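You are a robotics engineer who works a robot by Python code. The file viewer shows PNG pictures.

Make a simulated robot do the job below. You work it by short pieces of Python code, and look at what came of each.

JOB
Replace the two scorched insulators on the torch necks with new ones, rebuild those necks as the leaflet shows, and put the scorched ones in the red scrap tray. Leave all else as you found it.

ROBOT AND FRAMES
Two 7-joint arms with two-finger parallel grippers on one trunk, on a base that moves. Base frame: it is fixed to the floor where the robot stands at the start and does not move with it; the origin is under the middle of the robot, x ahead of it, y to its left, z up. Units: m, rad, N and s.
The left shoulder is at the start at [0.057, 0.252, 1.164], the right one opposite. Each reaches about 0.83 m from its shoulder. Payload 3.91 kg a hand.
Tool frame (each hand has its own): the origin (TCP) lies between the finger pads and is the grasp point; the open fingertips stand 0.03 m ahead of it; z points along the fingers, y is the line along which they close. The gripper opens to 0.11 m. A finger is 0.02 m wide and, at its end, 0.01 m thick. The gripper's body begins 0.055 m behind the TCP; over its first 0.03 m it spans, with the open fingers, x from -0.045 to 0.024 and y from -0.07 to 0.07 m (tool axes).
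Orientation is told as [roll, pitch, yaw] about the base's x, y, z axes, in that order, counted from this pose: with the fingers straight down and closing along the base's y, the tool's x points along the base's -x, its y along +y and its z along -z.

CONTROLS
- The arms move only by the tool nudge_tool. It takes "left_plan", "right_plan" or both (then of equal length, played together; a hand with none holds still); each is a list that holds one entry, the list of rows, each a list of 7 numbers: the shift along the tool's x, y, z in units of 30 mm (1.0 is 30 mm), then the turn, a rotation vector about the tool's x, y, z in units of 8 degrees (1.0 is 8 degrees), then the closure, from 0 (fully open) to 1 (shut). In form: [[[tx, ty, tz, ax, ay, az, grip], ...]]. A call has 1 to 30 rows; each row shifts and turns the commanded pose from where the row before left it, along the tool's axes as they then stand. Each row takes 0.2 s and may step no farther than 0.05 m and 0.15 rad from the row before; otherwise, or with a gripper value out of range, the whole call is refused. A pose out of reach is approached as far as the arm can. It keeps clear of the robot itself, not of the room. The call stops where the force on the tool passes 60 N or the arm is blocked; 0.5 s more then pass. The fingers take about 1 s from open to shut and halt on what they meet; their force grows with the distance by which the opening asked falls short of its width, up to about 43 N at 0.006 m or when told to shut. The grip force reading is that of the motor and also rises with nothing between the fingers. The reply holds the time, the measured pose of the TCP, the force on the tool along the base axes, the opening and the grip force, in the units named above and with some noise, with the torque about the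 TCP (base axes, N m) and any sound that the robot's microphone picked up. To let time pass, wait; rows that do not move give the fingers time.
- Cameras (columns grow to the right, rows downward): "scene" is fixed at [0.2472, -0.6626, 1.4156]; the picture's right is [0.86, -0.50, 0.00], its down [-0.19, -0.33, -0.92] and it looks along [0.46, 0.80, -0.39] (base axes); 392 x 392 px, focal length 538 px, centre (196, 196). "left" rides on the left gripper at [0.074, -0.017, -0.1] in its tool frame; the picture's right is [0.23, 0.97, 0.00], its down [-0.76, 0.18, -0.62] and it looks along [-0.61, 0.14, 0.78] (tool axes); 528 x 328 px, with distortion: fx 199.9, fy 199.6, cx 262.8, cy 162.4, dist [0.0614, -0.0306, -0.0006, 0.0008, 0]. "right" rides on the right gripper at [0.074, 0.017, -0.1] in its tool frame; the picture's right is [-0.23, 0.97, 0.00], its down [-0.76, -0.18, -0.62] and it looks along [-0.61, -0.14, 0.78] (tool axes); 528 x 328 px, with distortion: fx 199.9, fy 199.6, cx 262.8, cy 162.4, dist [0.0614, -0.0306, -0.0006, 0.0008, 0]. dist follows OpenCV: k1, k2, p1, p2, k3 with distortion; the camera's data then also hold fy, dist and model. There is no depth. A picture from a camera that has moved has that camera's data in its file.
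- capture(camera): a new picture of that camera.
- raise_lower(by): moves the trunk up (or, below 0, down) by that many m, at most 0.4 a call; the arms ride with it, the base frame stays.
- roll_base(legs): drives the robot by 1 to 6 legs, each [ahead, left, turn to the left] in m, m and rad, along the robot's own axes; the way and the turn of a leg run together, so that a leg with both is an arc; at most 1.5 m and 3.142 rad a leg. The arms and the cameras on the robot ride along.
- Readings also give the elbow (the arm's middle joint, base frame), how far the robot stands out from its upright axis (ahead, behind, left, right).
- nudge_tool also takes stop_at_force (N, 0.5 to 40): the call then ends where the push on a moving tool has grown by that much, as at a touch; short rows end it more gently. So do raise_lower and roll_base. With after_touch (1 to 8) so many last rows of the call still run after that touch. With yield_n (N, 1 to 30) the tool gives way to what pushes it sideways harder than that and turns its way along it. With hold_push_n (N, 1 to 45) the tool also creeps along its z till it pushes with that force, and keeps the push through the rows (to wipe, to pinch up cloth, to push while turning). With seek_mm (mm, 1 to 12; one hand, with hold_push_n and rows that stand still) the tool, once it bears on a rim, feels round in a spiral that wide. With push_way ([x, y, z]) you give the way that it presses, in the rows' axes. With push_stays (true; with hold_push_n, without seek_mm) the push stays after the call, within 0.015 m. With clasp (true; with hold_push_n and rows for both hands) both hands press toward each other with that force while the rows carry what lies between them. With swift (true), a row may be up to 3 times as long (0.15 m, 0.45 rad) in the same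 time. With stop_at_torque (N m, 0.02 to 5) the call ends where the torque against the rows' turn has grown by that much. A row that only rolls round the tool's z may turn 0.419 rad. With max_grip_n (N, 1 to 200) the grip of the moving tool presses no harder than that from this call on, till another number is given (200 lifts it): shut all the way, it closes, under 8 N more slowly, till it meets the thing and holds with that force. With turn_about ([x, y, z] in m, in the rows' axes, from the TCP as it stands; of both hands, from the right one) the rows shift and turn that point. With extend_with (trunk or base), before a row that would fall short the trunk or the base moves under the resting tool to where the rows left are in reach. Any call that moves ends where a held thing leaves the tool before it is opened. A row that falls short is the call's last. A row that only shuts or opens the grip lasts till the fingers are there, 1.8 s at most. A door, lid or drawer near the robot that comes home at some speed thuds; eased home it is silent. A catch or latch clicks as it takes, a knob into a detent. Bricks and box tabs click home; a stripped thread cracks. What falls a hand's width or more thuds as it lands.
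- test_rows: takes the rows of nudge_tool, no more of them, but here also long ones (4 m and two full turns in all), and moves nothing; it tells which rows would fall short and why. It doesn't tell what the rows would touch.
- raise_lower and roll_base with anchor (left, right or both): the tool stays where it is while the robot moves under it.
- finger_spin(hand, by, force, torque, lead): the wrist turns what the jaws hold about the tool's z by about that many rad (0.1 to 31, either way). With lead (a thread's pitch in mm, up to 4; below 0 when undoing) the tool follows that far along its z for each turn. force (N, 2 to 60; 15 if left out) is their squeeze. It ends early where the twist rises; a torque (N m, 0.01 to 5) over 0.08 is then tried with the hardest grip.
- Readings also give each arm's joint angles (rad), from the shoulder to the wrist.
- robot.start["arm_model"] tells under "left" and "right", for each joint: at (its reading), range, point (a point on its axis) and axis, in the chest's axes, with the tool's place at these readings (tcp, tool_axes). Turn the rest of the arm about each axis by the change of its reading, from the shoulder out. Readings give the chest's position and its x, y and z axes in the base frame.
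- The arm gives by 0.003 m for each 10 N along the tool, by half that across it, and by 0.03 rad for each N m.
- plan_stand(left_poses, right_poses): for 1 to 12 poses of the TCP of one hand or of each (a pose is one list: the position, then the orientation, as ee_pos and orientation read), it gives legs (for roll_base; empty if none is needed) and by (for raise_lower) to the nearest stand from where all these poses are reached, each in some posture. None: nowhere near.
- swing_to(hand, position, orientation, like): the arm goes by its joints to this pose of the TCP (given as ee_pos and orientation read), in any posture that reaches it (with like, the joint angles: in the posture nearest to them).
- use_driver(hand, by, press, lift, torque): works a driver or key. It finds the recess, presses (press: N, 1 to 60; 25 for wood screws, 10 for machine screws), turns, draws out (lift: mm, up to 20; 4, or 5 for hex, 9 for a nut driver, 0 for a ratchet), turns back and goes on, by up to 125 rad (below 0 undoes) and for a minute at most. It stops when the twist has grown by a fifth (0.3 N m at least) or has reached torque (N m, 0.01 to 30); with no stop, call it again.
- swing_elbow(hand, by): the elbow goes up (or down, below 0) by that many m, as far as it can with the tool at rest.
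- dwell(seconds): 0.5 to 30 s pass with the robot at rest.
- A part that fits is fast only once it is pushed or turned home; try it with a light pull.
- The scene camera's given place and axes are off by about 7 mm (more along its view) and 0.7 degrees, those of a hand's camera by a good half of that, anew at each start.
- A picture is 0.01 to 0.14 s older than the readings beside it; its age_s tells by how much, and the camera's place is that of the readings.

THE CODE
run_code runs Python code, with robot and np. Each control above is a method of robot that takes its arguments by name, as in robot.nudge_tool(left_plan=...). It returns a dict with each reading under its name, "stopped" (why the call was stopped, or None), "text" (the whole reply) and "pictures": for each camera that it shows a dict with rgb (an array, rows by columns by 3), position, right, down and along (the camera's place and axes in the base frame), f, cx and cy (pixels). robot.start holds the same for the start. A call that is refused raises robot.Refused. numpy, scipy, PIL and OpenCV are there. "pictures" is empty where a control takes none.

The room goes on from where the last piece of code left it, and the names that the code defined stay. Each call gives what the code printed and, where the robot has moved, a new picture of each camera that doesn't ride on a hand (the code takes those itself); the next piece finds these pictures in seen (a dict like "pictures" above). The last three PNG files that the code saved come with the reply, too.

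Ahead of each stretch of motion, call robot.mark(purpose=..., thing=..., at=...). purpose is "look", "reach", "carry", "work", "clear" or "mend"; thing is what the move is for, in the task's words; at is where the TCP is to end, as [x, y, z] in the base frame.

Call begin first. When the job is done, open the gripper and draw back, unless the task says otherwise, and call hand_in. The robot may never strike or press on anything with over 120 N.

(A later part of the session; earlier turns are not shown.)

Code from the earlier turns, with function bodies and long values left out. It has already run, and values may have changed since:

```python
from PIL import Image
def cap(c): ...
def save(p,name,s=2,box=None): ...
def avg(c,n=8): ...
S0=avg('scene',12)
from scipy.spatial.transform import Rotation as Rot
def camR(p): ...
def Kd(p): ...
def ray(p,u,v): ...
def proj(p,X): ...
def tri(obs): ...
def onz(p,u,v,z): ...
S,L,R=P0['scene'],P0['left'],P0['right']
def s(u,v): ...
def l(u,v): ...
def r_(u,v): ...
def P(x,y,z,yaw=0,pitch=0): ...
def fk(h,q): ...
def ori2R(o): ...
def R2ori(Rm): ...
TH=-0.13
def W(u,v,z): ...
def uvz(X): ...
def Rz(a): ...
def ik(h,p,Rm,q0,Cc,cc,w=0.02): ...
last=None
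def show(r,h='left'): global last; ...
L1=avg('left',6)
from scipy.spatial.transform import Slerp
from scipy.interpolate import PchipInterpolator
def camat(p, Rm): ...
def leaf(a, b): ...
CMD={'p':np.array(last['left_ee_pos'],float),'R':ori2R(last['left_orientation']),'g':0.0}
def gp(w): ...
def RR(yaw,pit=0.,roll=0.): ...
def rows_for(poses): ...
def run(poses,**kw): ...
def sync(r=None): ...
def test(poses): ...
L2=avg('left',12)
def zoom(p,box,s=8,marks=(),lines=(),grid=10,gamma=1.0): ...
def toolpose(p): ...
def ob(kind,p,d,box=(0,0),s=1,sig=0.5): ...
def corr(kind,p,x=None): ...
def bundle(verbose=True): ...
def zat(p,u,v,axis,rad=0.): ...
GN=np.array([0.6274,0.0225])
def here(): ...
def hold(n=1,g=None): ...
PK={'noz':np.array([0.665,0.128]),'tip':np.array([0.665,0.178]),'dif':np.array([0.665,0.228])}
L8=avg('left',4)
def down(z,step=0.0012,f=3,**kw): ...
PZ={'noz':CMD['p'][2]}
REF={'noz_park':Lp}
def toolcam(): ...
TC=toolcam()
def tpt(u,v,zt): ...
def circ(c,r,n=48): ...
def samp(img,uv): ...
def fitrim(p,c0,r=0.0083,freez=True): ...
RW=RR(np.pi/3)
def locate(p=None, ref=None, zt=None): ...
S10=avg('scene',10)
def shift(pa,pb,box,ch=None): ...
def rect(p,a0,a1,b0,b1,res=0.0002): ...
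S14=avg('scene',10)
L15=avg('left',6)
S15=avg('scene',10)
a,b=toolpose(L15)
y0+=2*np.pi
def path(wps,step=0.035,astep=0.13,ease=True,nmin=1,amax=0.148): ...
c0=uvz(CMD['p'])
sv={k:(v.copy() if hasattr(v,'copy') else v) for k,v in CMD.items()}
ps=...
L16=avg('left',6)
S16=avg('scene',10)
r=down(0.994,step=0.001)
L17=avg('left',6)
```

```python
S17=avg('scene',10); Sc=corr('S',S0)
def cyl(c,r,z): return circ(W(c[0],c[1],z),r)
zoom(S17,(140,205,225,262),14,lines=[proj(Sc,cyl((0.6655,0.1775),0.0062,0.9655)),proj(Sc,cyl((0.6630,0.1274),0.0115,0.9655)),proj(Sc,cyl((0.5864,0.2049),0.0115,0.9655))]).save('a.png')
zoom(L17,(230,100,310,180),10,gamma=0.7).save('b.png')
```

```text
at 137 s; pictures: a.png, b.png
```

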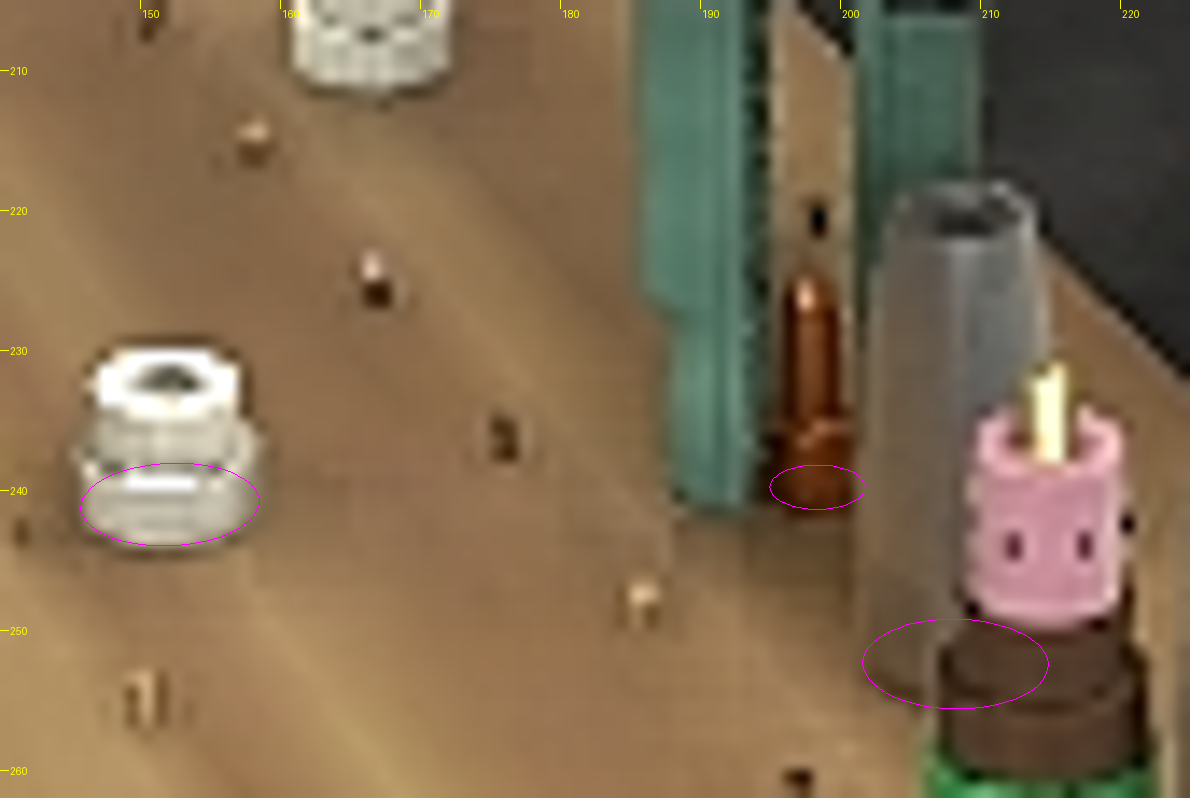

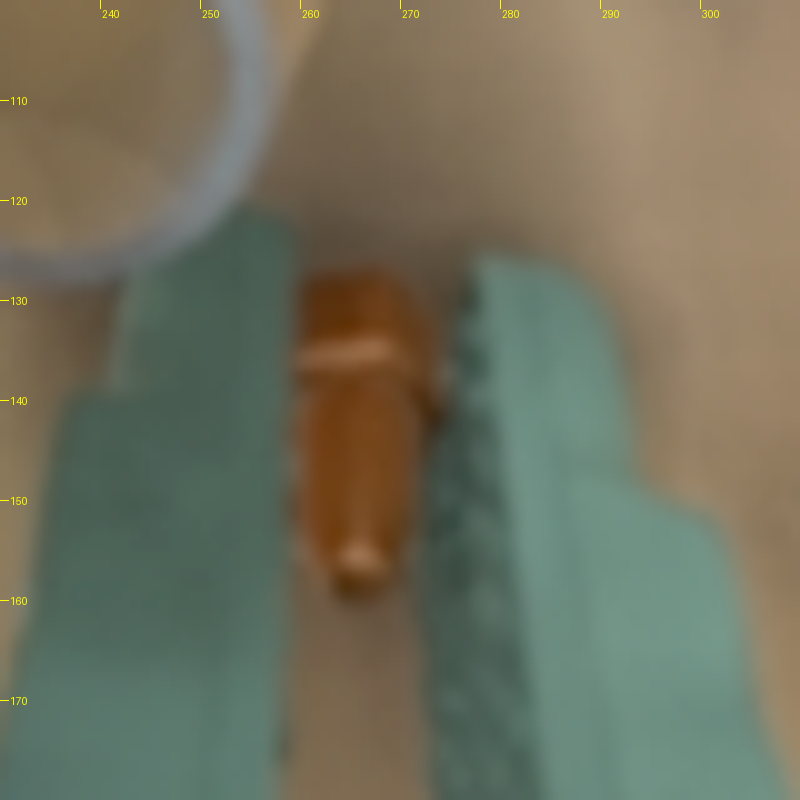

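```python
CMD['p']=W(0.6653,0.1772,0.9995); PK['tip']=np.array([0.6653,0.1772]); PZ['tip']=0.9995; REF['tip_held']=L17
robot.mark(purpose='clear',thing='contact tip of the green neck',at=list(W(*PK['tip'],1.05)))
r=run(hold(1,gp(0.028)))
REF['tip_park']=avg('left',6); zoom(REF['tip_park'],(230,100,310,180),8,gamma=0.7).save('c.png')
robot.mark(purpose='reach',thing='diffuser of the green neck',at=list(W(*GN,1.07)))
r=run(path([(W(*PK['tip'],1.045),),(W(0.655,0.135,1.09),),(W(0.631,0.04,1.102),),(W(*GN,1.093),None,gp(0.029)),(W(*GN,1.0705),)],step=0.025))
t,t2,a,L18=locate(avg('left',8))
S18=avg('scene',10); zoom(L18,(200,20,340,180),6,gamma=0.7,lines=[proj(TC,[[0,0,-0.02],[0,0,0.08]])]).save('a.png'); zoom(S18,(185,205,245,290),10).save('b.png')
```

```text
t 137.9 stop None uvz [0.6642 0.1781 0.9993] ori [-0.004, -0.003, 0.914] F [ 0.5  0.2 -0.7] M [-0.02, -0.02, 0.02] gap 0.0285 gf 0.0
    ['left_mean force: [0.05, -0.41, 0.25]', "left joints allow a turn about the tool's z of: [1.745, -4.189]"]
    err mm [-1.1  0.9 -0.2] rot [-0.    -0.005 -0.003]
t 140.5 stop None uvz [0.6261 0.0237 1.07  ] ori [-0.004, -0.003, 0.914] F [-0.2 -0.6 -0.3] M [-0.01, 0.04, -0.01] gap 0.0285 gf 0.0
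    ["left joints allow a turn about the tool's z of: [2.094, -4.363]"]
    err mm [-1.3  1.2 -0.5] rot [-0.    -0.005 -0.003]
   rim says TCP [0.6252 0.0233 1.0719] [0.6251 0.0233 1.0722] score 177 | pose [0.6261 0.0239 1.0723] | cmd [0.6274 0.0225 1.0705] tilt [6.1 3. ]
at 141 s; pictures: scene, c.png, a.png, b.png
```

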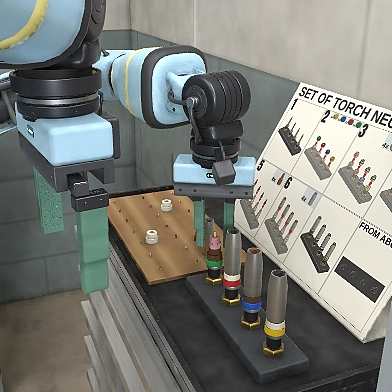

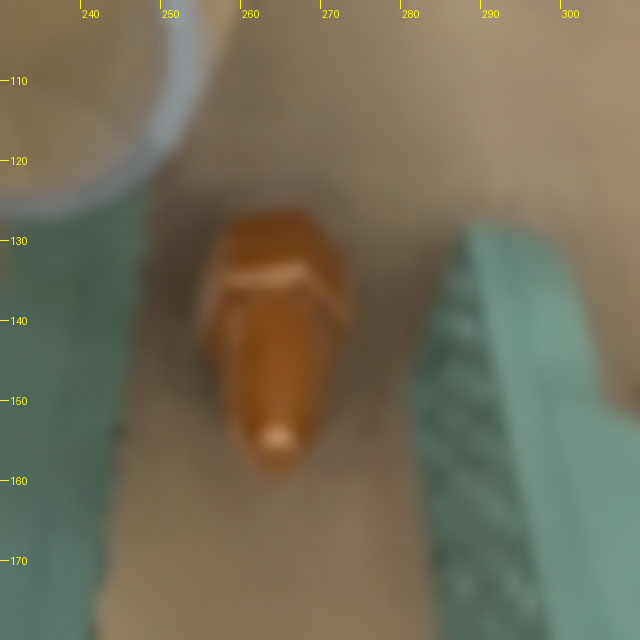

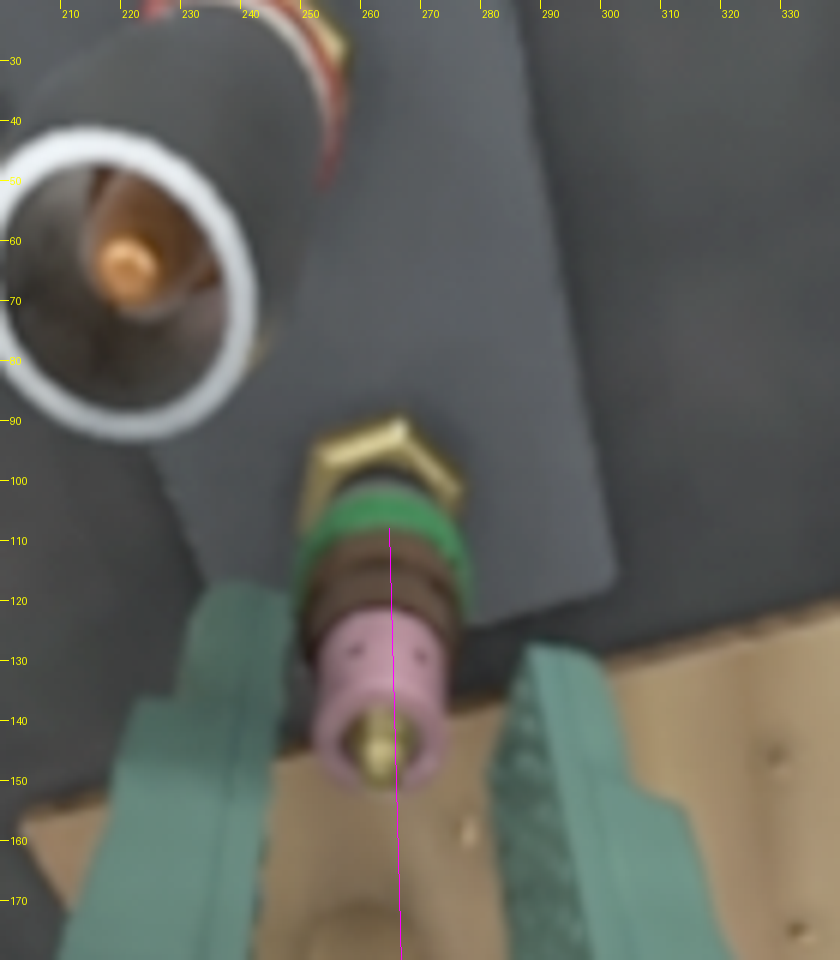

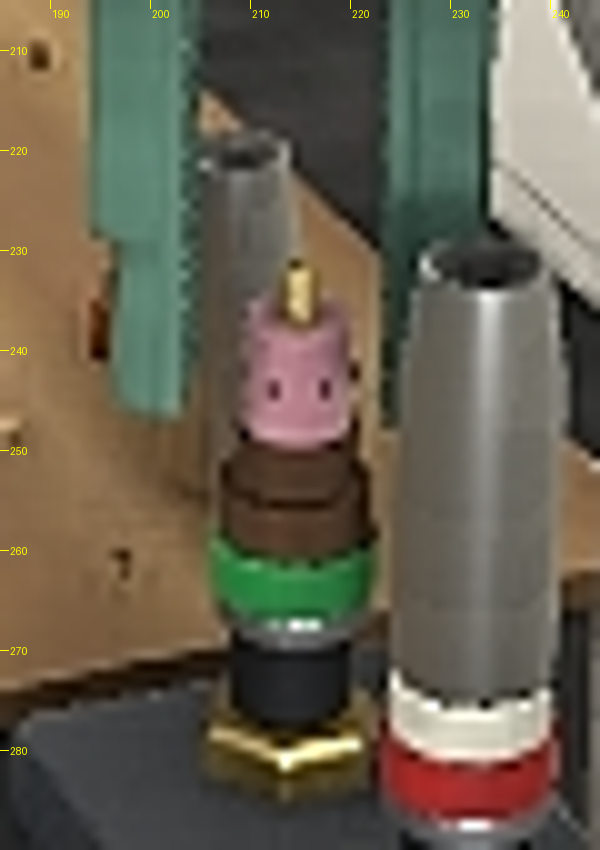

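```python
CMD['p']=W(0.6254,0.0233,1.0715)
r=run(path([(W(*GN,1.0705),None,gp(0.023))],nmin=2)+[(W(*GN,1.0705),RW,1.0)]*4,max_grip_n=14)
t,t2,a,L19=locate(avg('left',8)); REF['dif_on']=L19
robot.mark(purpose='work',thing='diffuser of the green neck',at=list(W(*GN,1.108)))
r=run(path([(W(*GN,1.106),)],step=0.005,ease=False),stop_at_force=8)
t,t2,a,L20=locate(avg('left',8))
S20=avg('scene',10); zoom(L19,(220,80,310,180),8,gamma=0.7,lines=[proj(TC,[[0,0,-0.02],[0,0,0.08]])]).save('c.png'); zoom(L20,(220,60,310,180),8,gamma=0.7,lines=[proj(TC,[[0,0,-0.02],[0,0,0.08]])]).save('a.png'); zoom(S20,(185,195,245,290),10).save('b.png')
```

```text
t 142.8 stop None uvz [0.628  0.0223 1.0689] ori [-0.002, -0.002, 0.914] F [-1.7  1.5  0. ] M [0.07, 0.04, 0.0] gap 0.015 gf 11.6
    ['left_mean force: [-1.98, 1.49, -0.11]', "left joints allow a turn about the tool's z of: [2.094, -4.363]"]
    err mm [ 0.6 -0.2 -1.6] rot [ 0.    -0.003 -0.003]
   rim says TCP [0.6273 0.0226 1.0699] [0.6272 0.0224 1.0704] score 174 | pose [0.6275 0.0218 1.0704] | cmd [0.6274 0.0225 1.0705] tilt [1.3 4. ]
t 144.8 stop None uvz [0.6282 0.0219 1.1051] ori [-0.005, -0.003, 0.914] F [ 0.7  0.2 -0.7] M [0.02, -0.02, -0.04] gap 0.015 gf 11.7
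    ["left joints allow a turn about the tool's z of: [2.094, -4.363]"]
    err mm [ 0.8 -0.6 -0.9] rot [-0.001 -0.006 -0.003]
   rim says TCP [0.6276 0.0214 1.1054] [0.6278 0.0215 1.1048] score 171 | pose [0.6271 0.0214 1.1048] | cmd [0.6274 0.0225 1.106 ] tilt [3.7 1.4]
at 145 s; pictures: scene, c.png, a.png, b.png
```

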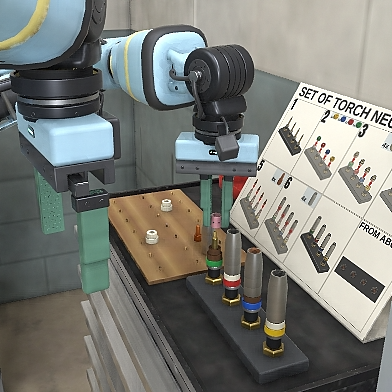

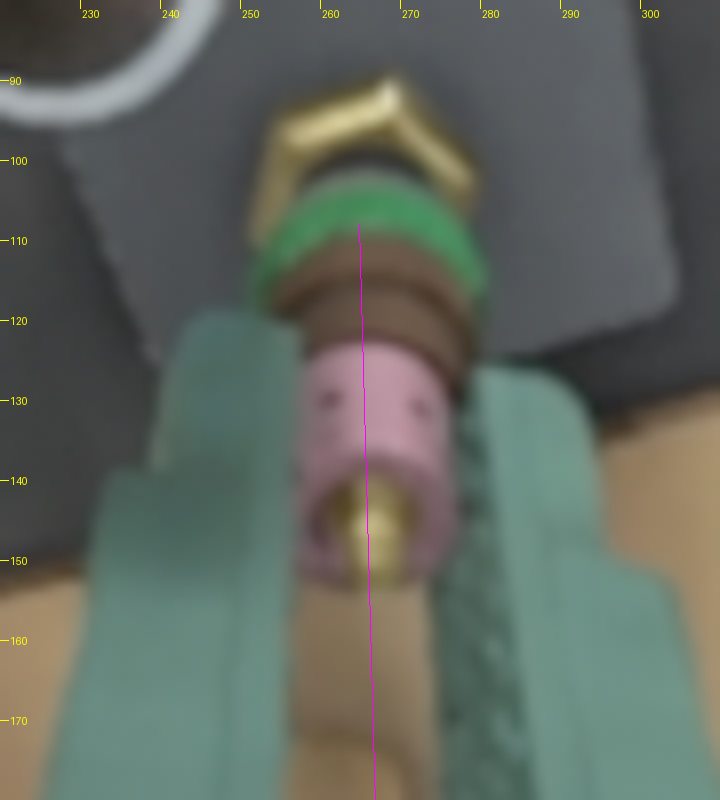

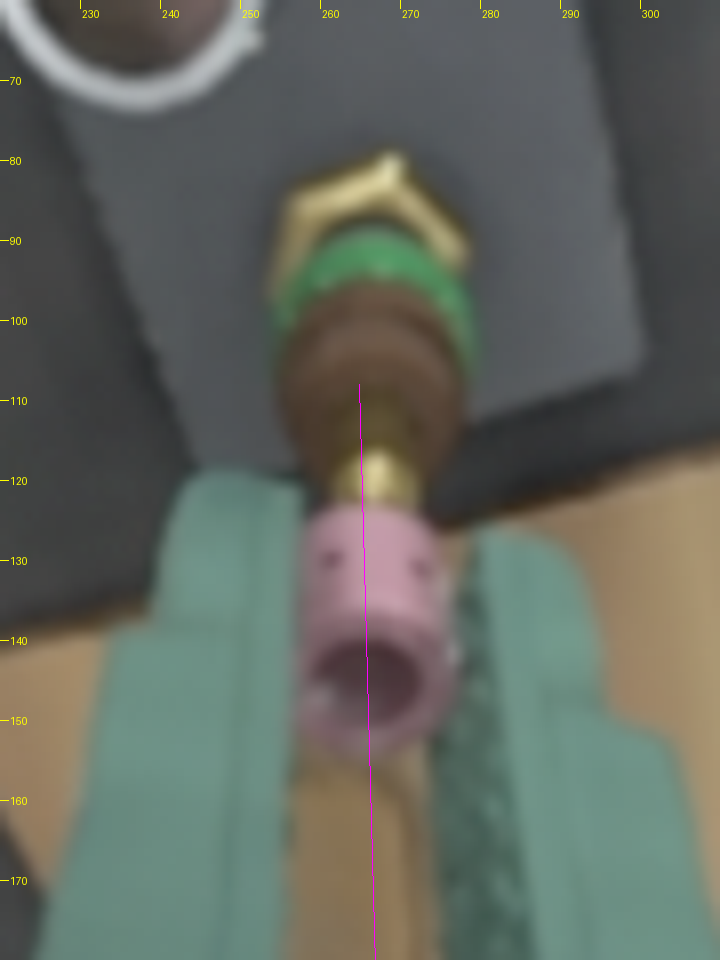

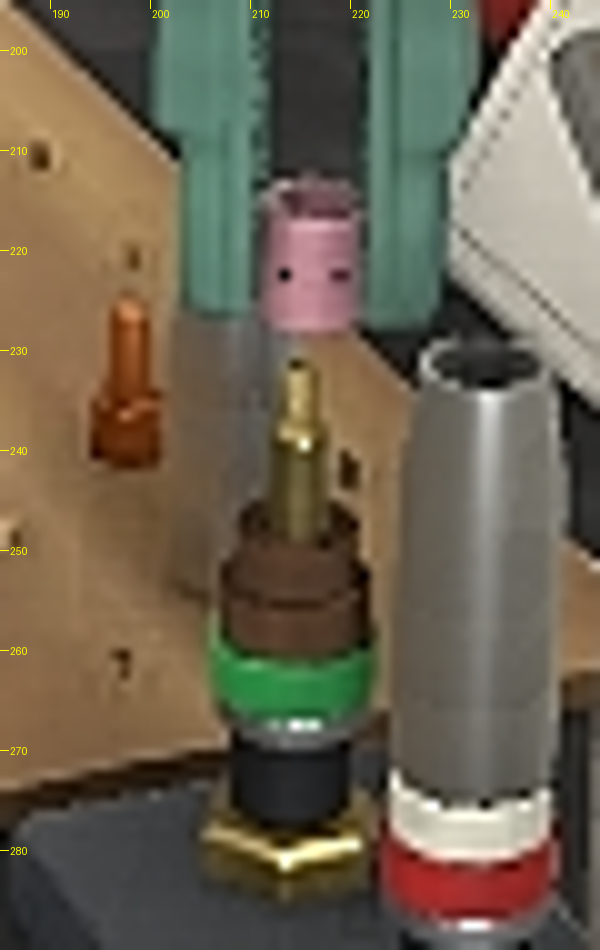

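```python
robot.mark(purpose='carry',thing='diffuser of the green neck',at=list(W(*PK['dif'],1.001)))
r=run(path([(W(0.638,0.07,1.108),),(W(0.655,0.16,1.088),),(W(0.665,0.222,1.045),),(W(*PK['dif'],1.006),)],step=0.032))
r=down(0.996,step=0.001)
here()
L21=avg('left',6);S21=avg('scene',8)
zoom(S21,(140,195,225,262),12,lines=[proj(Sc,cyl(PK['dif'],0.008,0.9655))]).save('a.png'); zoom(L21,(220,80,310,180),8,gamma=0.7).save('b.png')
```

```text
t 147.4 stop None uvz [0.6679 0.2287 1.006 ] ori [-0.005, -0.003, 0.914] F [-0.2  0.6  0.1] M [0.0, -0.01, 0.0] gap 0.015 gf 11.6
    ["left joints allow a turn about the tool's z of: [1.745, -4.189]"]
    err mm [2.9 0.7 0. ] rot [-0.001 -0.006 -0.003]
t 149.4 stop stopped in row 7 (left hand): the force on the tool changed by as much as was asked; the commanded pose now lies on the row's line, as far along as the tool got uvz [0.6661 0.2268 1.0004] ori [-0.003, -0.003, 0.914] F [-0.4  0.7 -0.4] M [0.01, -0.01, 0.01] gap 0.015 gf 11.7
    ["left joints allow a turn about the tool's z of: [1.745, -4.189]", "stopped in row 7 (left hand): the force on the tool changed by as much as was asked; the commanded pose now lies on the row's line, as far along as the tool got"]
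    err mm [ 1.1 -1.2  4.4] rot [ 0.001 -0.004 -0.003]
   here [0.6665 0.2281 1.0003] ori [-0.0029 -0.0051 -0.5262] tip [0.6667 0.2282 0.9703]
at 149 s; pictures: scene, a.png, b.png
```

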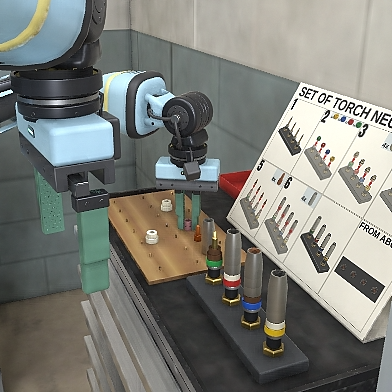

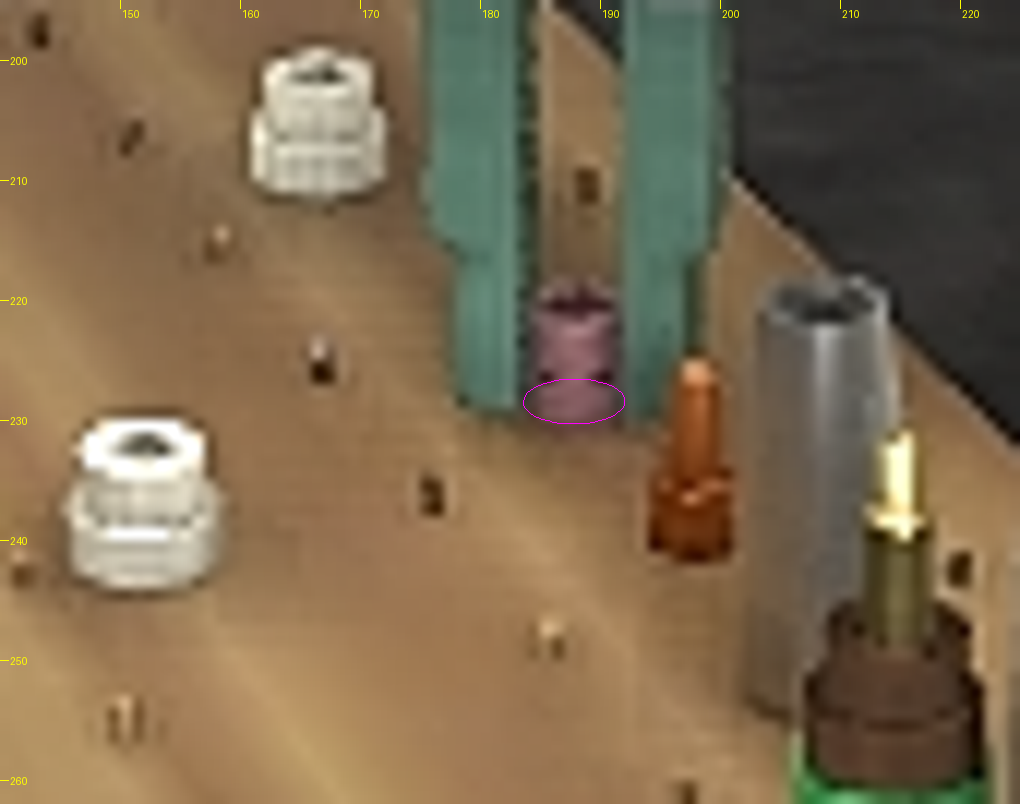

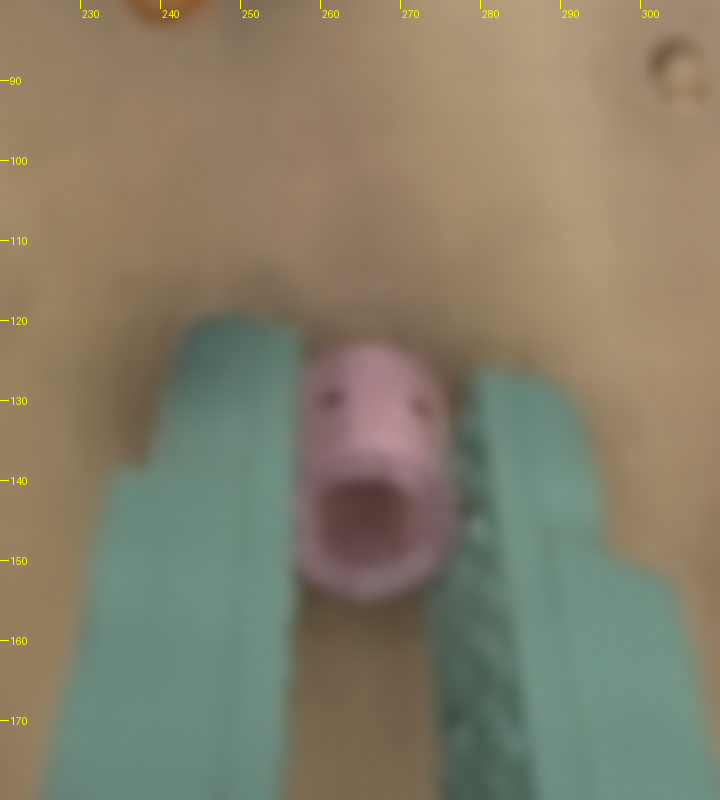

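```python
PZ['dif']=1.0003; REF['dif_held']=L21; PK['tip']=np.array([0.6637,0.1772]); PK['noz']=np.array([0.6615,0.1274])
robot.mark(purpose='clear',thing='diffuser of the green neck',at=list(W(*PK['dif'],1.04)))
r=run(hold(1,gp(0.031)))
REF['dif_park']=avg('left',6)
robot.mark(purpose='reach',thing='scorched insulator of the green neck',at=list(W(*GN,1.058)))
r=run(path([(W(*PK['dif'],1.035),),(W(0.655,0.16,1.085),),(W(0.632,0.045,1.102),),(W(*GN,1.09),),(W(*GN,1.0585),)],step=0.03))
t,t2,a,L22=locate(avg('left',8))
S22=avg('scene',10); zoom(L22,(180,20,340,190),6,gamma=0.7,lines=[proj(TC,[[0,0,-0.02],[0,0,0.08]])]).save('a.png'); zoom(S22,(175,205,245,290),10).save('b.png')
```

```text
t 149.9 stop None uvz [0.666  0.2269 1.0004] ori [-0.003, -0.003, 0.914] F [0.5 0.7 0.6] M [-0.02, 0.02, -0.02] gap 0.0309 gf 0.1
    ['left_mean force: [-0.23, 0.1, -0.33]', "left joints allow a turn about the tool's z of: [1.745, -4.189]"]
    err mm [ 1.  -1.1  0. ] rot [ 0.001 -0.004 -0.003]
t 152.5 stop None uvz [0.6274 0.0224 1.0594] ori [-0.003, -0.003, 0.914] F [ 1.4  0.1 -0.5] M [0.01, -0.01, 0.03] gap 0.0309 gf 0.0
    ["left joints allow a turn about the tool's z of: [2.094, -4.363]"]
    err mm [-0.  -0.1  0.9] rot [ 0.001 -0.004 -0.003]
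   rim says TCP [0.6266 0.023  1.0592] [0.6266 0.0231 1.059 ] score 171 | pose [0.6276 0.0224 1.059 ] | cmd [0.6274 0.0225 1.0585] tilt [4.4 1.8]
at 153 s; pictures: scene, a.png, b.png
```

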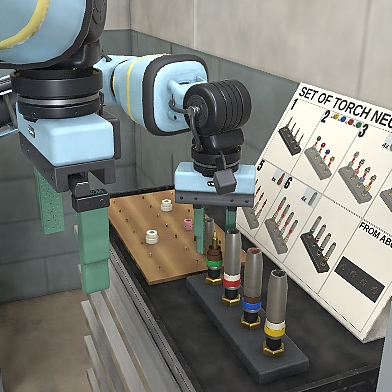

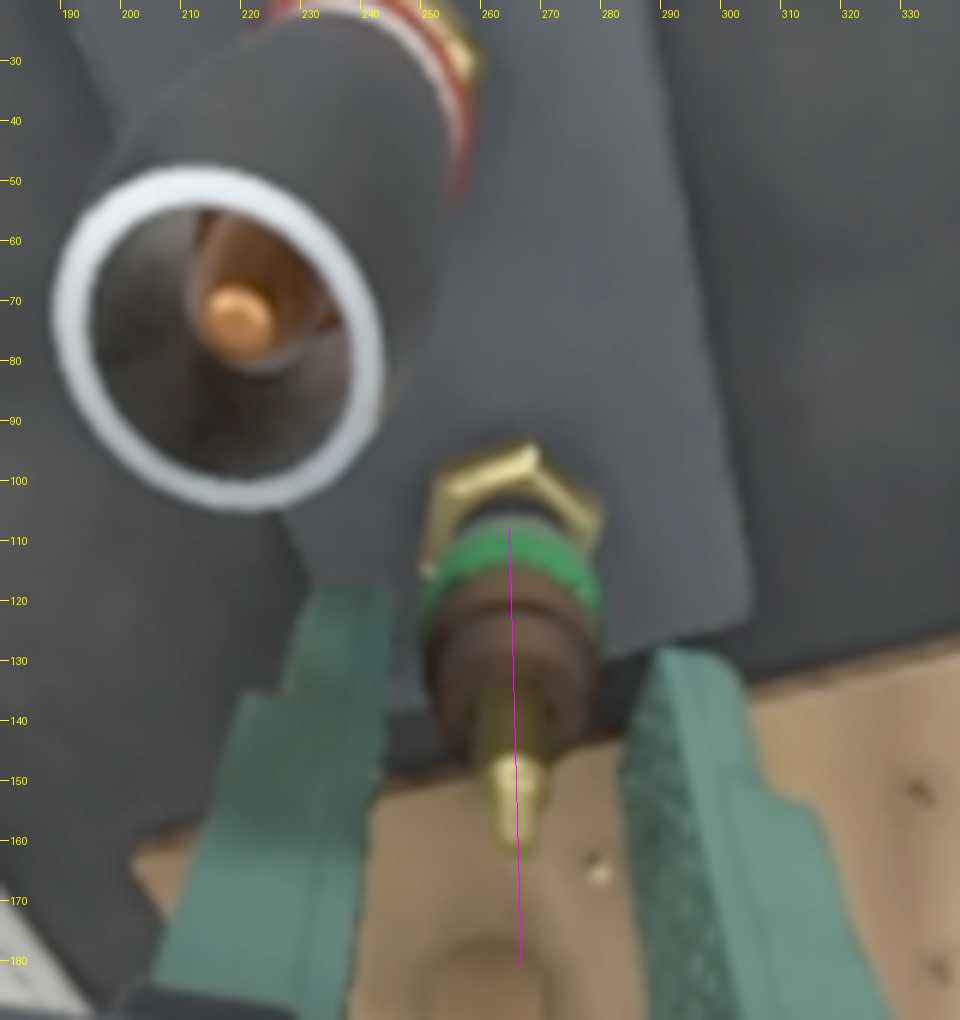

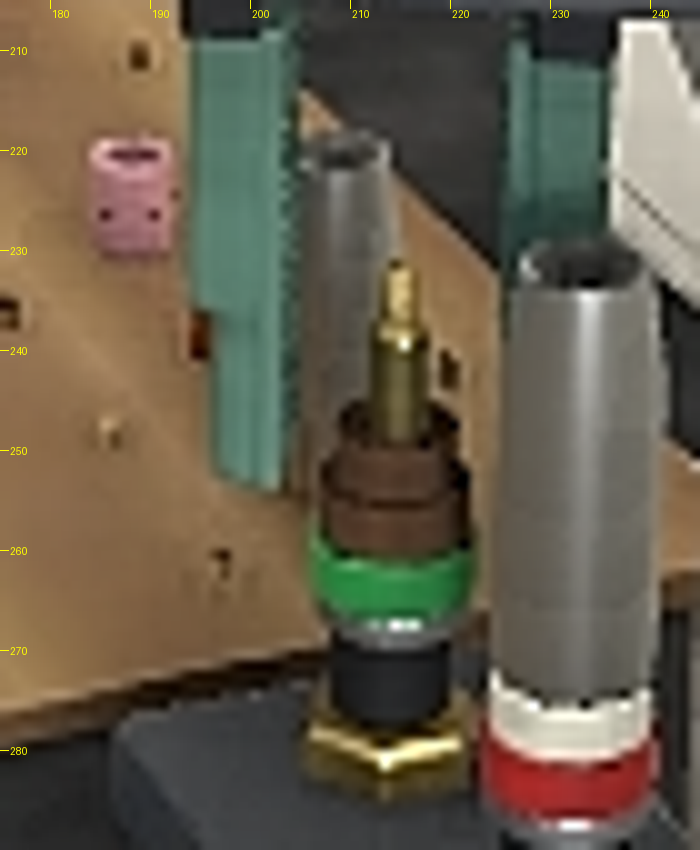

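```python
r=run([(W(*GN,1.0577),RW,1.0)]*4,max_grip_n=14)
t,t2,a,L23=locate(avg('left',8)); REF['ins_on']=L23; S23=avg('scene',10); REF['ins_on_S']=S23
robot.mark(purpose='work',thing='scorched insulator of the green neck',at=list(W(*GN,1.111)))
r=run(path([(W(*GN,1.111),)],step=0.006,ease=False),stop_at_force=8)
t,t2,a,L24=locate(avg('left',8)); REF['ins_up']=L24
S24=avg('scene',10); zoom(L23,(220,80,310,180),8,gamma=0.7,lines=[proj(TC,[[0,0,-0.02],[0,0,0.08]])]).save('c.png'); zoom(L24,(220,60,310,180),8,gamma=0.7,lines=[proj(TC,[[0,0,-0.02],[0,0,0.08]])]).save('a.png'); zoom(S24,(185,195,245,290),10).save('b.png')
```

```text
t 154.3 stop None uvz [0.6272 0.0222 1.0585] ori [-0.005, -0.003, 0.914] F [0.5 0.2 0.2] M [-0.01, 0.0, 0.0] gap 0.0207 gf 12.0
    ['left_mean force: [-0.24, 0.05, -0.01]', "left joints allow a turn about the tool's z of: [2.094, -4.363]"]
    err mm [-0.2 -0.3  0.8] rot [-0.001 -0.006 -0.003]
   rim says TCP [0.6267 0.0235 1.058 ] [0.6267 0.0235 1.058 ] score 171 | pose [0.6275 0.0237 1.058 ] | cmd [0.6274 0.0225 1.0577] tilt [4.1 1.3]
t 155.4 stop stopped in row 3 (left hand): the held thing left the tool; the commanded pose is now the measured one uvz [0.6286 0.0229 1.0667] ori [-0.005, -0.005, 0.912] F [-0.1  0.5  3. ] M [0.03, 0.1, -0.03] gap 0.009 gf 4.1
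    ["left joints allow a turn about the tool's z of: [2.094, -4.363]", 'stopped in row 3 (left hand): the held thing left the tool; the commanded pose is now the measured one']
    err mm [  1.2   0.4 -44.3] rot [ 0.001 -0.007 -0.005]
   rim says TCP [0.627  0.0234 1.0674] [0.6271 0.0235 1.0669] score 188 | pose [0.6288 0.0246 1.0669] | cmd [0.6274 0.0225 1.111 ] tilt [5.4 2.2]
at 155 s; pictures: scene, c.png, a.png, b.png
```

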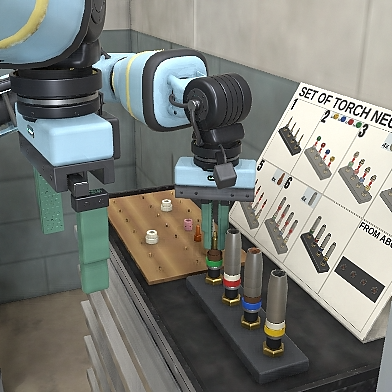

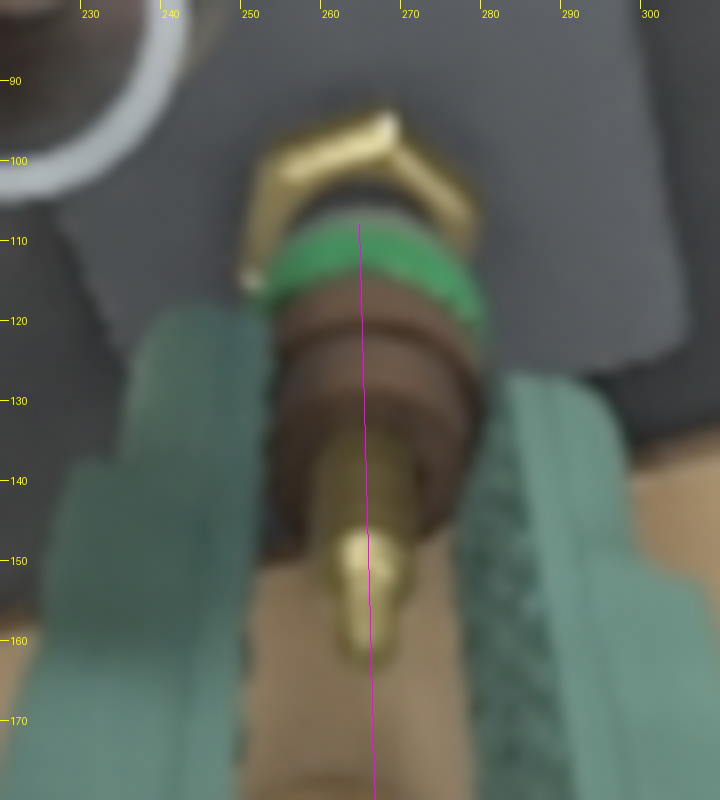

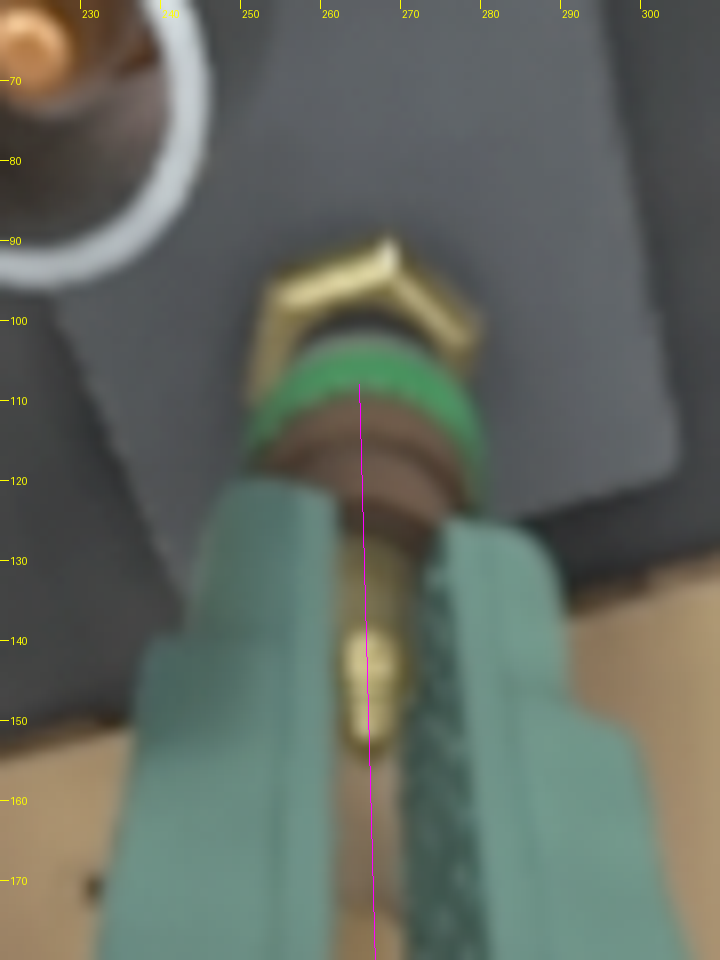

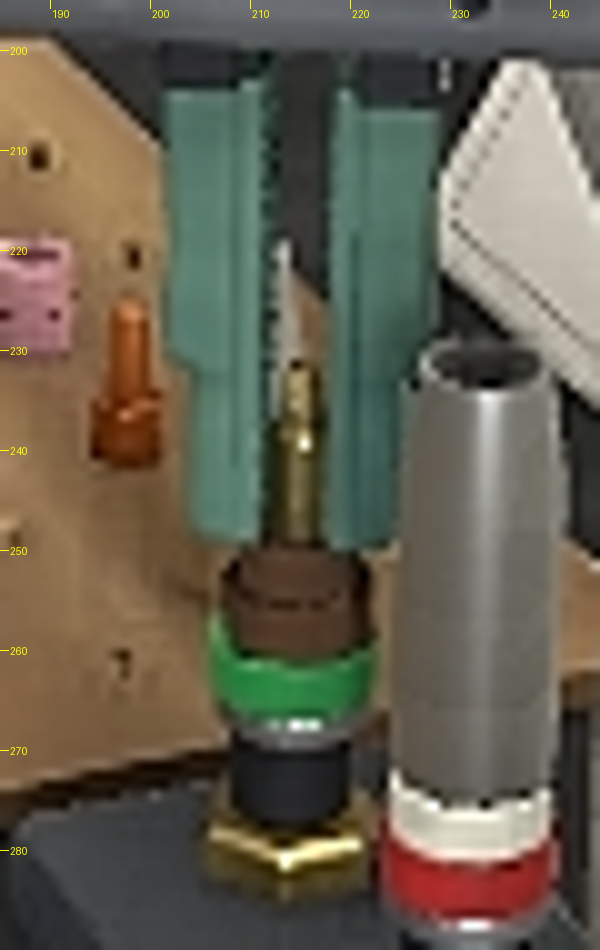

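```python
CMD['p']=W(0.6274,0.0233,1.067); CMD['R']=RR(np.pi/3-0.003,-0.004,-0.004)
robot.mark(purpose='mend',thing='scorched insulator of the green neck',at=list(W(*GN,1.05)))
r=run(hold(1,gp(0.032)))
r=run(path([(W(*GN,1.0503),RW)],step=0.008))
t,t2,a,L25=locate(avg('left',8))
S25=avg('scene',10); zoom(L25,(220,80,310,180),8,gamma=0.7,lines=[proj(TC,[[0,0,-0.02],[0,0,0.08]])]).save('a.png'); 
Image.fromarray(np.hstack([np.array(zoom(p,(192,225,232,275),16,grid=5,gamma=0.7)) for p in (S23,S25)])).save('b.png')
```

```text
t 156.0 stop None uvz [0.6275 0.0235 1.0663] ori [-0.005, -0.005, 0.912] F [-0.2 -1.5  0.6] M [0.02, 0.0, 0.02] gap 0.0319 gf 0.1
    ['left_mean force: [0.14, 0.42, 1.07]', "left joints allow a turn about the tool's z of: [2.094, -4.363]"]
    err mm [ 0.1  0.2 -0.7] rot [ 0.    -0.001 -0.002]
t 157.1 stop None uvz [0.6286 0.021  1.0479] ori [-0.006, -0.003, 0.915] F [ 0.6 -0.   0. ] M [0.04, 0.01, -0.02] gap 0.0319 gf 0.1
    ["left joints allow a turn about the tool's z of: [2.094, -4.363]"]
    err mm [ 1.2 -1.5 -2.4] rot [-0.001 -0.007 -0.002]
   rim says TCP [0.6278 0.0227 1.0492] [0.628  0.0229 1.0486] score 161 | pose [0.6281 0.0227 1.0486] | cmd [0.6274 0.0225 1.0503] tilt [6.5 2.5]
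at 157 s; pictures: scene, a.png, b.png
```

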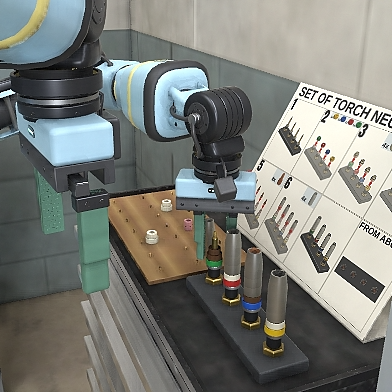

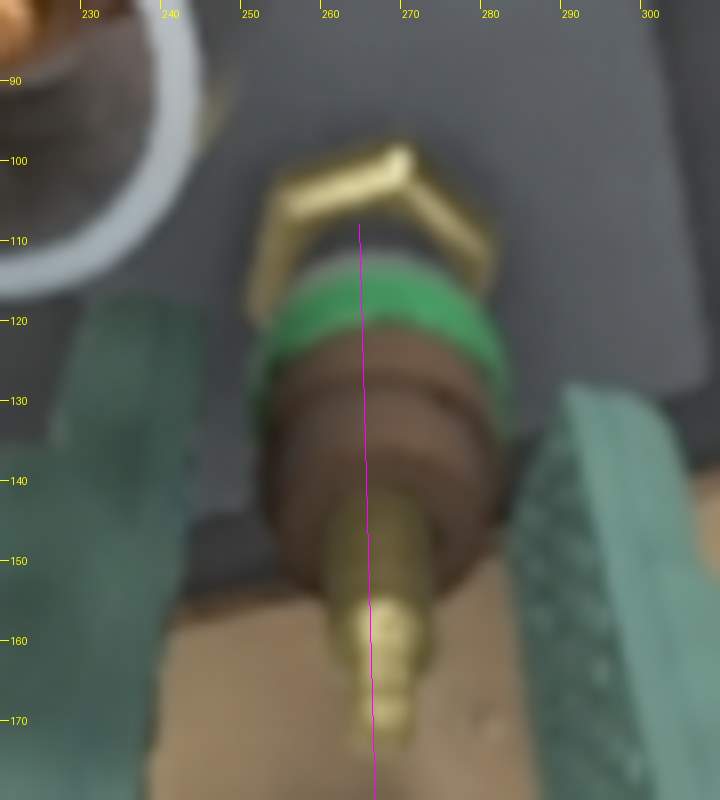

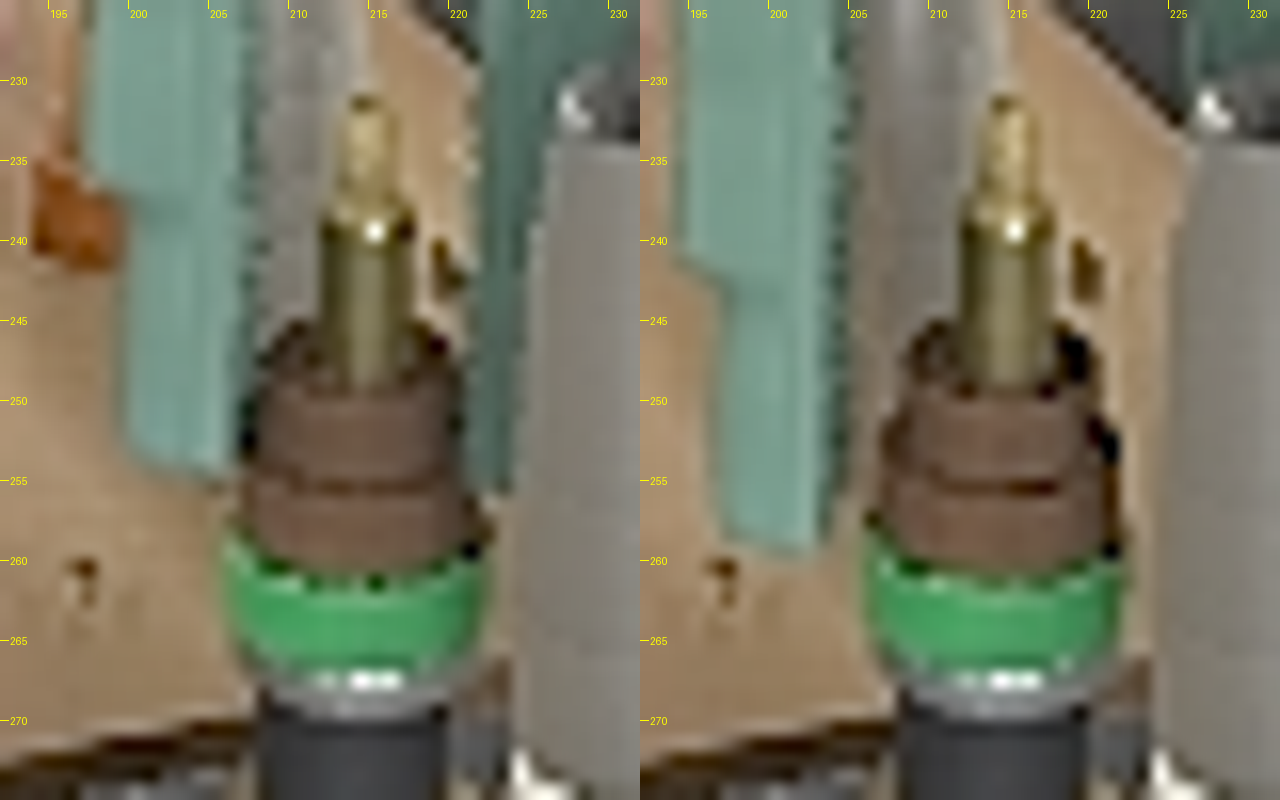

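```python
CMD['p']=W(0.6283,0.022,1.0500)
r=run([(W(*GN,1.0503),RW,1.0)]*4,max_grip_n=20)
t,t2,a,L26=locate(avg('left',8)); REF['ins_on']=L26; S26=avg('scene',10); REF['ins_on_S']=S26
robot.mark(purpose='work',thing='scorched insulator of the green neck',at=list(W(*GN,1.104)))
r=run(path([(W(*GN,1.104),)],step=0.006,ease=False),stop_at_force=10)
t,t2,a,L27=locate(avg('left',8)); REF['ins_up']=L27
S27=avg('scene',10); zoom(L26,(220,80,310,180),8,gamma=0.7,lines=[proj(TC,[[0,0,-0.02],[0,0,0.08]])]).save('c.png'); zoom(L27,(220,60,310,180),8,gamma=0.7,lines=[proj(TC,[[0,0,-0.02],[0,0,0.08]])]).save('a.png'); zoom(S27,(185,195,245,290),10).save('b.png')
```

```text
t 158.2 stop None uvz [0.6264 0.0221 1.0498] ori [0.002, -0.001, 0.912] F [-0.7  0.7 -0.5] M [-0.01, 0.02, 0.01] gap 0.0208 gf 17.4
    ['left_mean force: [0.31, 0.11, 0.09]', "left joints allow a turn about the tool's z of: [2.094, -4.363]"]
    err mm [-1.  -0.4 -0.5] rot [ 0.002  0.001 -0.005]
   rim says TCP [0.6263 0.0232 1.0496] [0.6261 0.023  1.0503] score 163 | pose [0.6278 0.0229 1.0503] | cmd [0.6274 0.0225 1.0503] tilt [-1.4  5. ]
t 160.8 stop None uvz [0.6274 0.0231 1.1041] ori [0.002, -0.001, 0.912] F [-0.1 -0.   0.1] M [0.04, -0.01, 0.0] gap 0.0207 gf 21.0
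    ["left joints allow a turn about the tool's z of: [2.094, -4.363]"]
    err mm [-0.   0.6  0.1] rot [ 0.002  0.001 -0.005]
   rim says TCP [0.6263 0.0226 1.106 ] [0.6265 0.0228 1.1046] score 190 | pose [0.6262 0.022  1.1046] | cmd [0.6274 0.0225 1.104 ] tilt [-1.1  4.6]
at 161 s; pictures: scene, c.png, a.png, b.png
```

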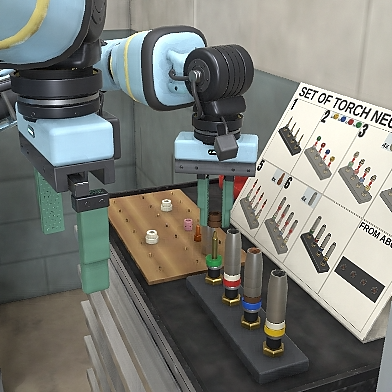

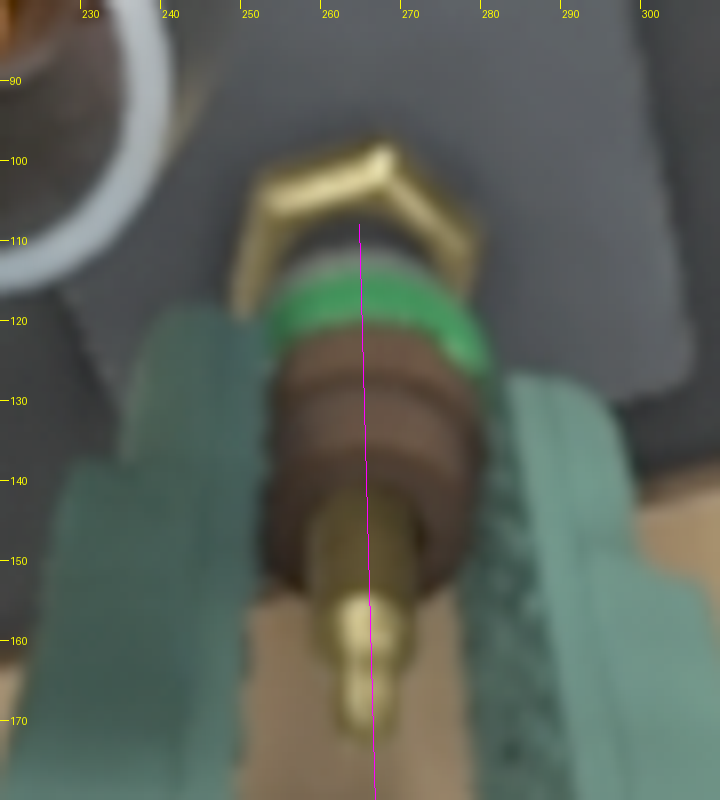

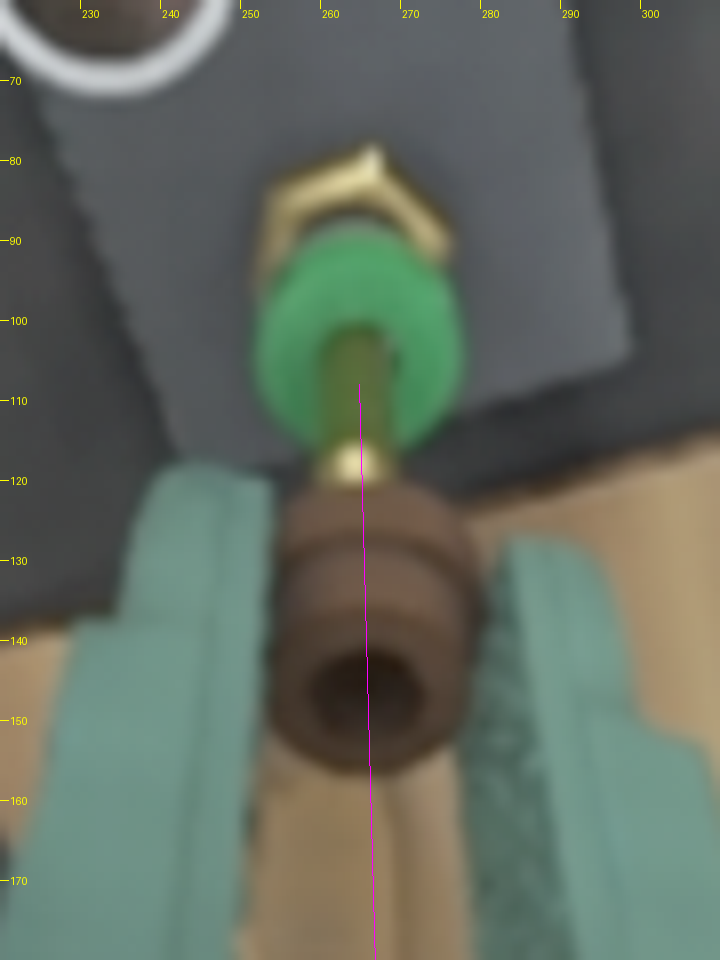

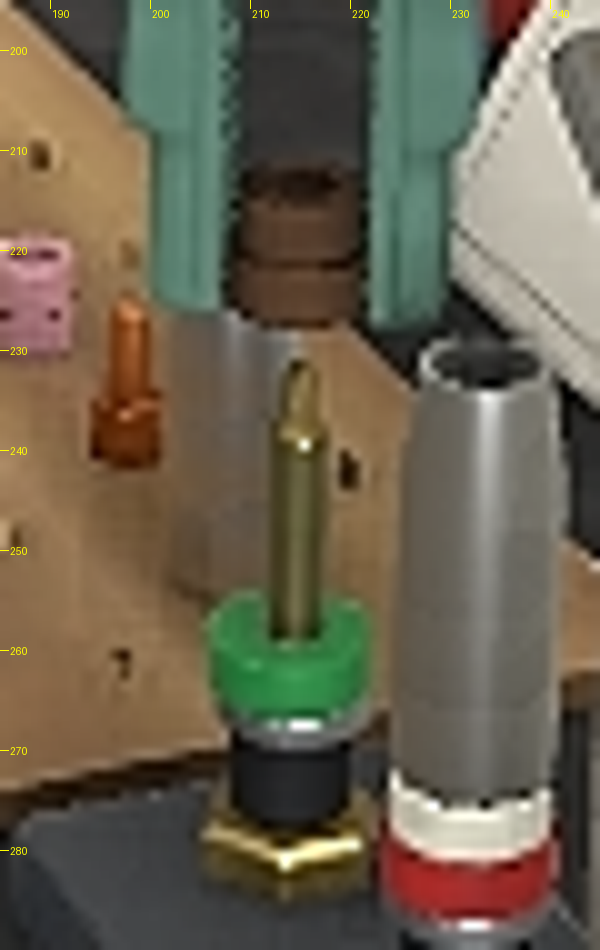

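```python
Sc=corr('S',S0)
print('scene corner',uvz(onz(Sc,219.5,186.5,0.9575)),zat(Sc,219.2,175.2,onz(Sc,219.5,186.5,0.9575)))
c1=corr('L',L1);c2=corr('L',L2)
print('L1 near edge',[uvz(onz(c1,u/2.5,v/2.5,0.9575)) for u,v in [(783,479),(860,490)]])
print('R0',[uvz(onz(R,260+u/5,110+v/5,z)) for u,v,z in [(1000,540,0.9575),(1228,523,0.9575),(1275,565,0.981),(1160,683,0.981)]])
print('L2',[uvz(onz(c2,528-u/2.5,328-v/2.5,z)) for u,v,z in [(0,523,0.981),(110,488,0.981),(0,555,0.981),(75,580,0.981),(55,607,0.9575)]])
save(L2,'a.png',6,(470,70,528,150)); save(L8,'b.png',2)
for pit in (-0.3,-0.4,-0.5,-0.6):
    print(pit); test([(W(.66,.2,1.11),RR(0.6,-0.1),1),(W(.78,.36,1.07),RR(0.15,pit),1),(W(.875,.37,1.04),RR(0.15,pit),1),(W(.875,.37,0.997),RR(0.15,pit),1)])
```

```text
scene corner [0.8191 0.418  0.9575] 0.9852455969952256
L1 near edge [array([0.8279, 0.2863, 0.9575]), array([0.8225, 0.388 , 0.9575])]
R0 [array([0.8431, 0.3149, 0.9575]), array([0.8413, 0.4368, 0.9575]), array([0.8491, 0.4479, 0.981 ]), array([0.97  , 0.4536, 0.981 ])]
L2 [array([0.8567, 0.4405, 0.981 ]), array([0.932 , 0.4403, 0.981 ]), array([0.8286, 0.3902, 0.981 ]), array([0.8286, 0.3179, 0.981 ]), array([0.8243, 0.3348, 0.9575])]
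-0.3
left hand would fall short: row 3, 4 (row 3: joint 7 at its end (1 is at the shoulder); short by 0.008 m and 0.0 rad; the last pose is in reach with the trunk moved by -0.05 m; with extend_with the robot looks for a place from which the rows are in reach)
-0.4
every row is in reach
-0.5
every row is in reach
-0.6
every row is in reach
at 161 s; pictures: scene, a.png, b.png
```

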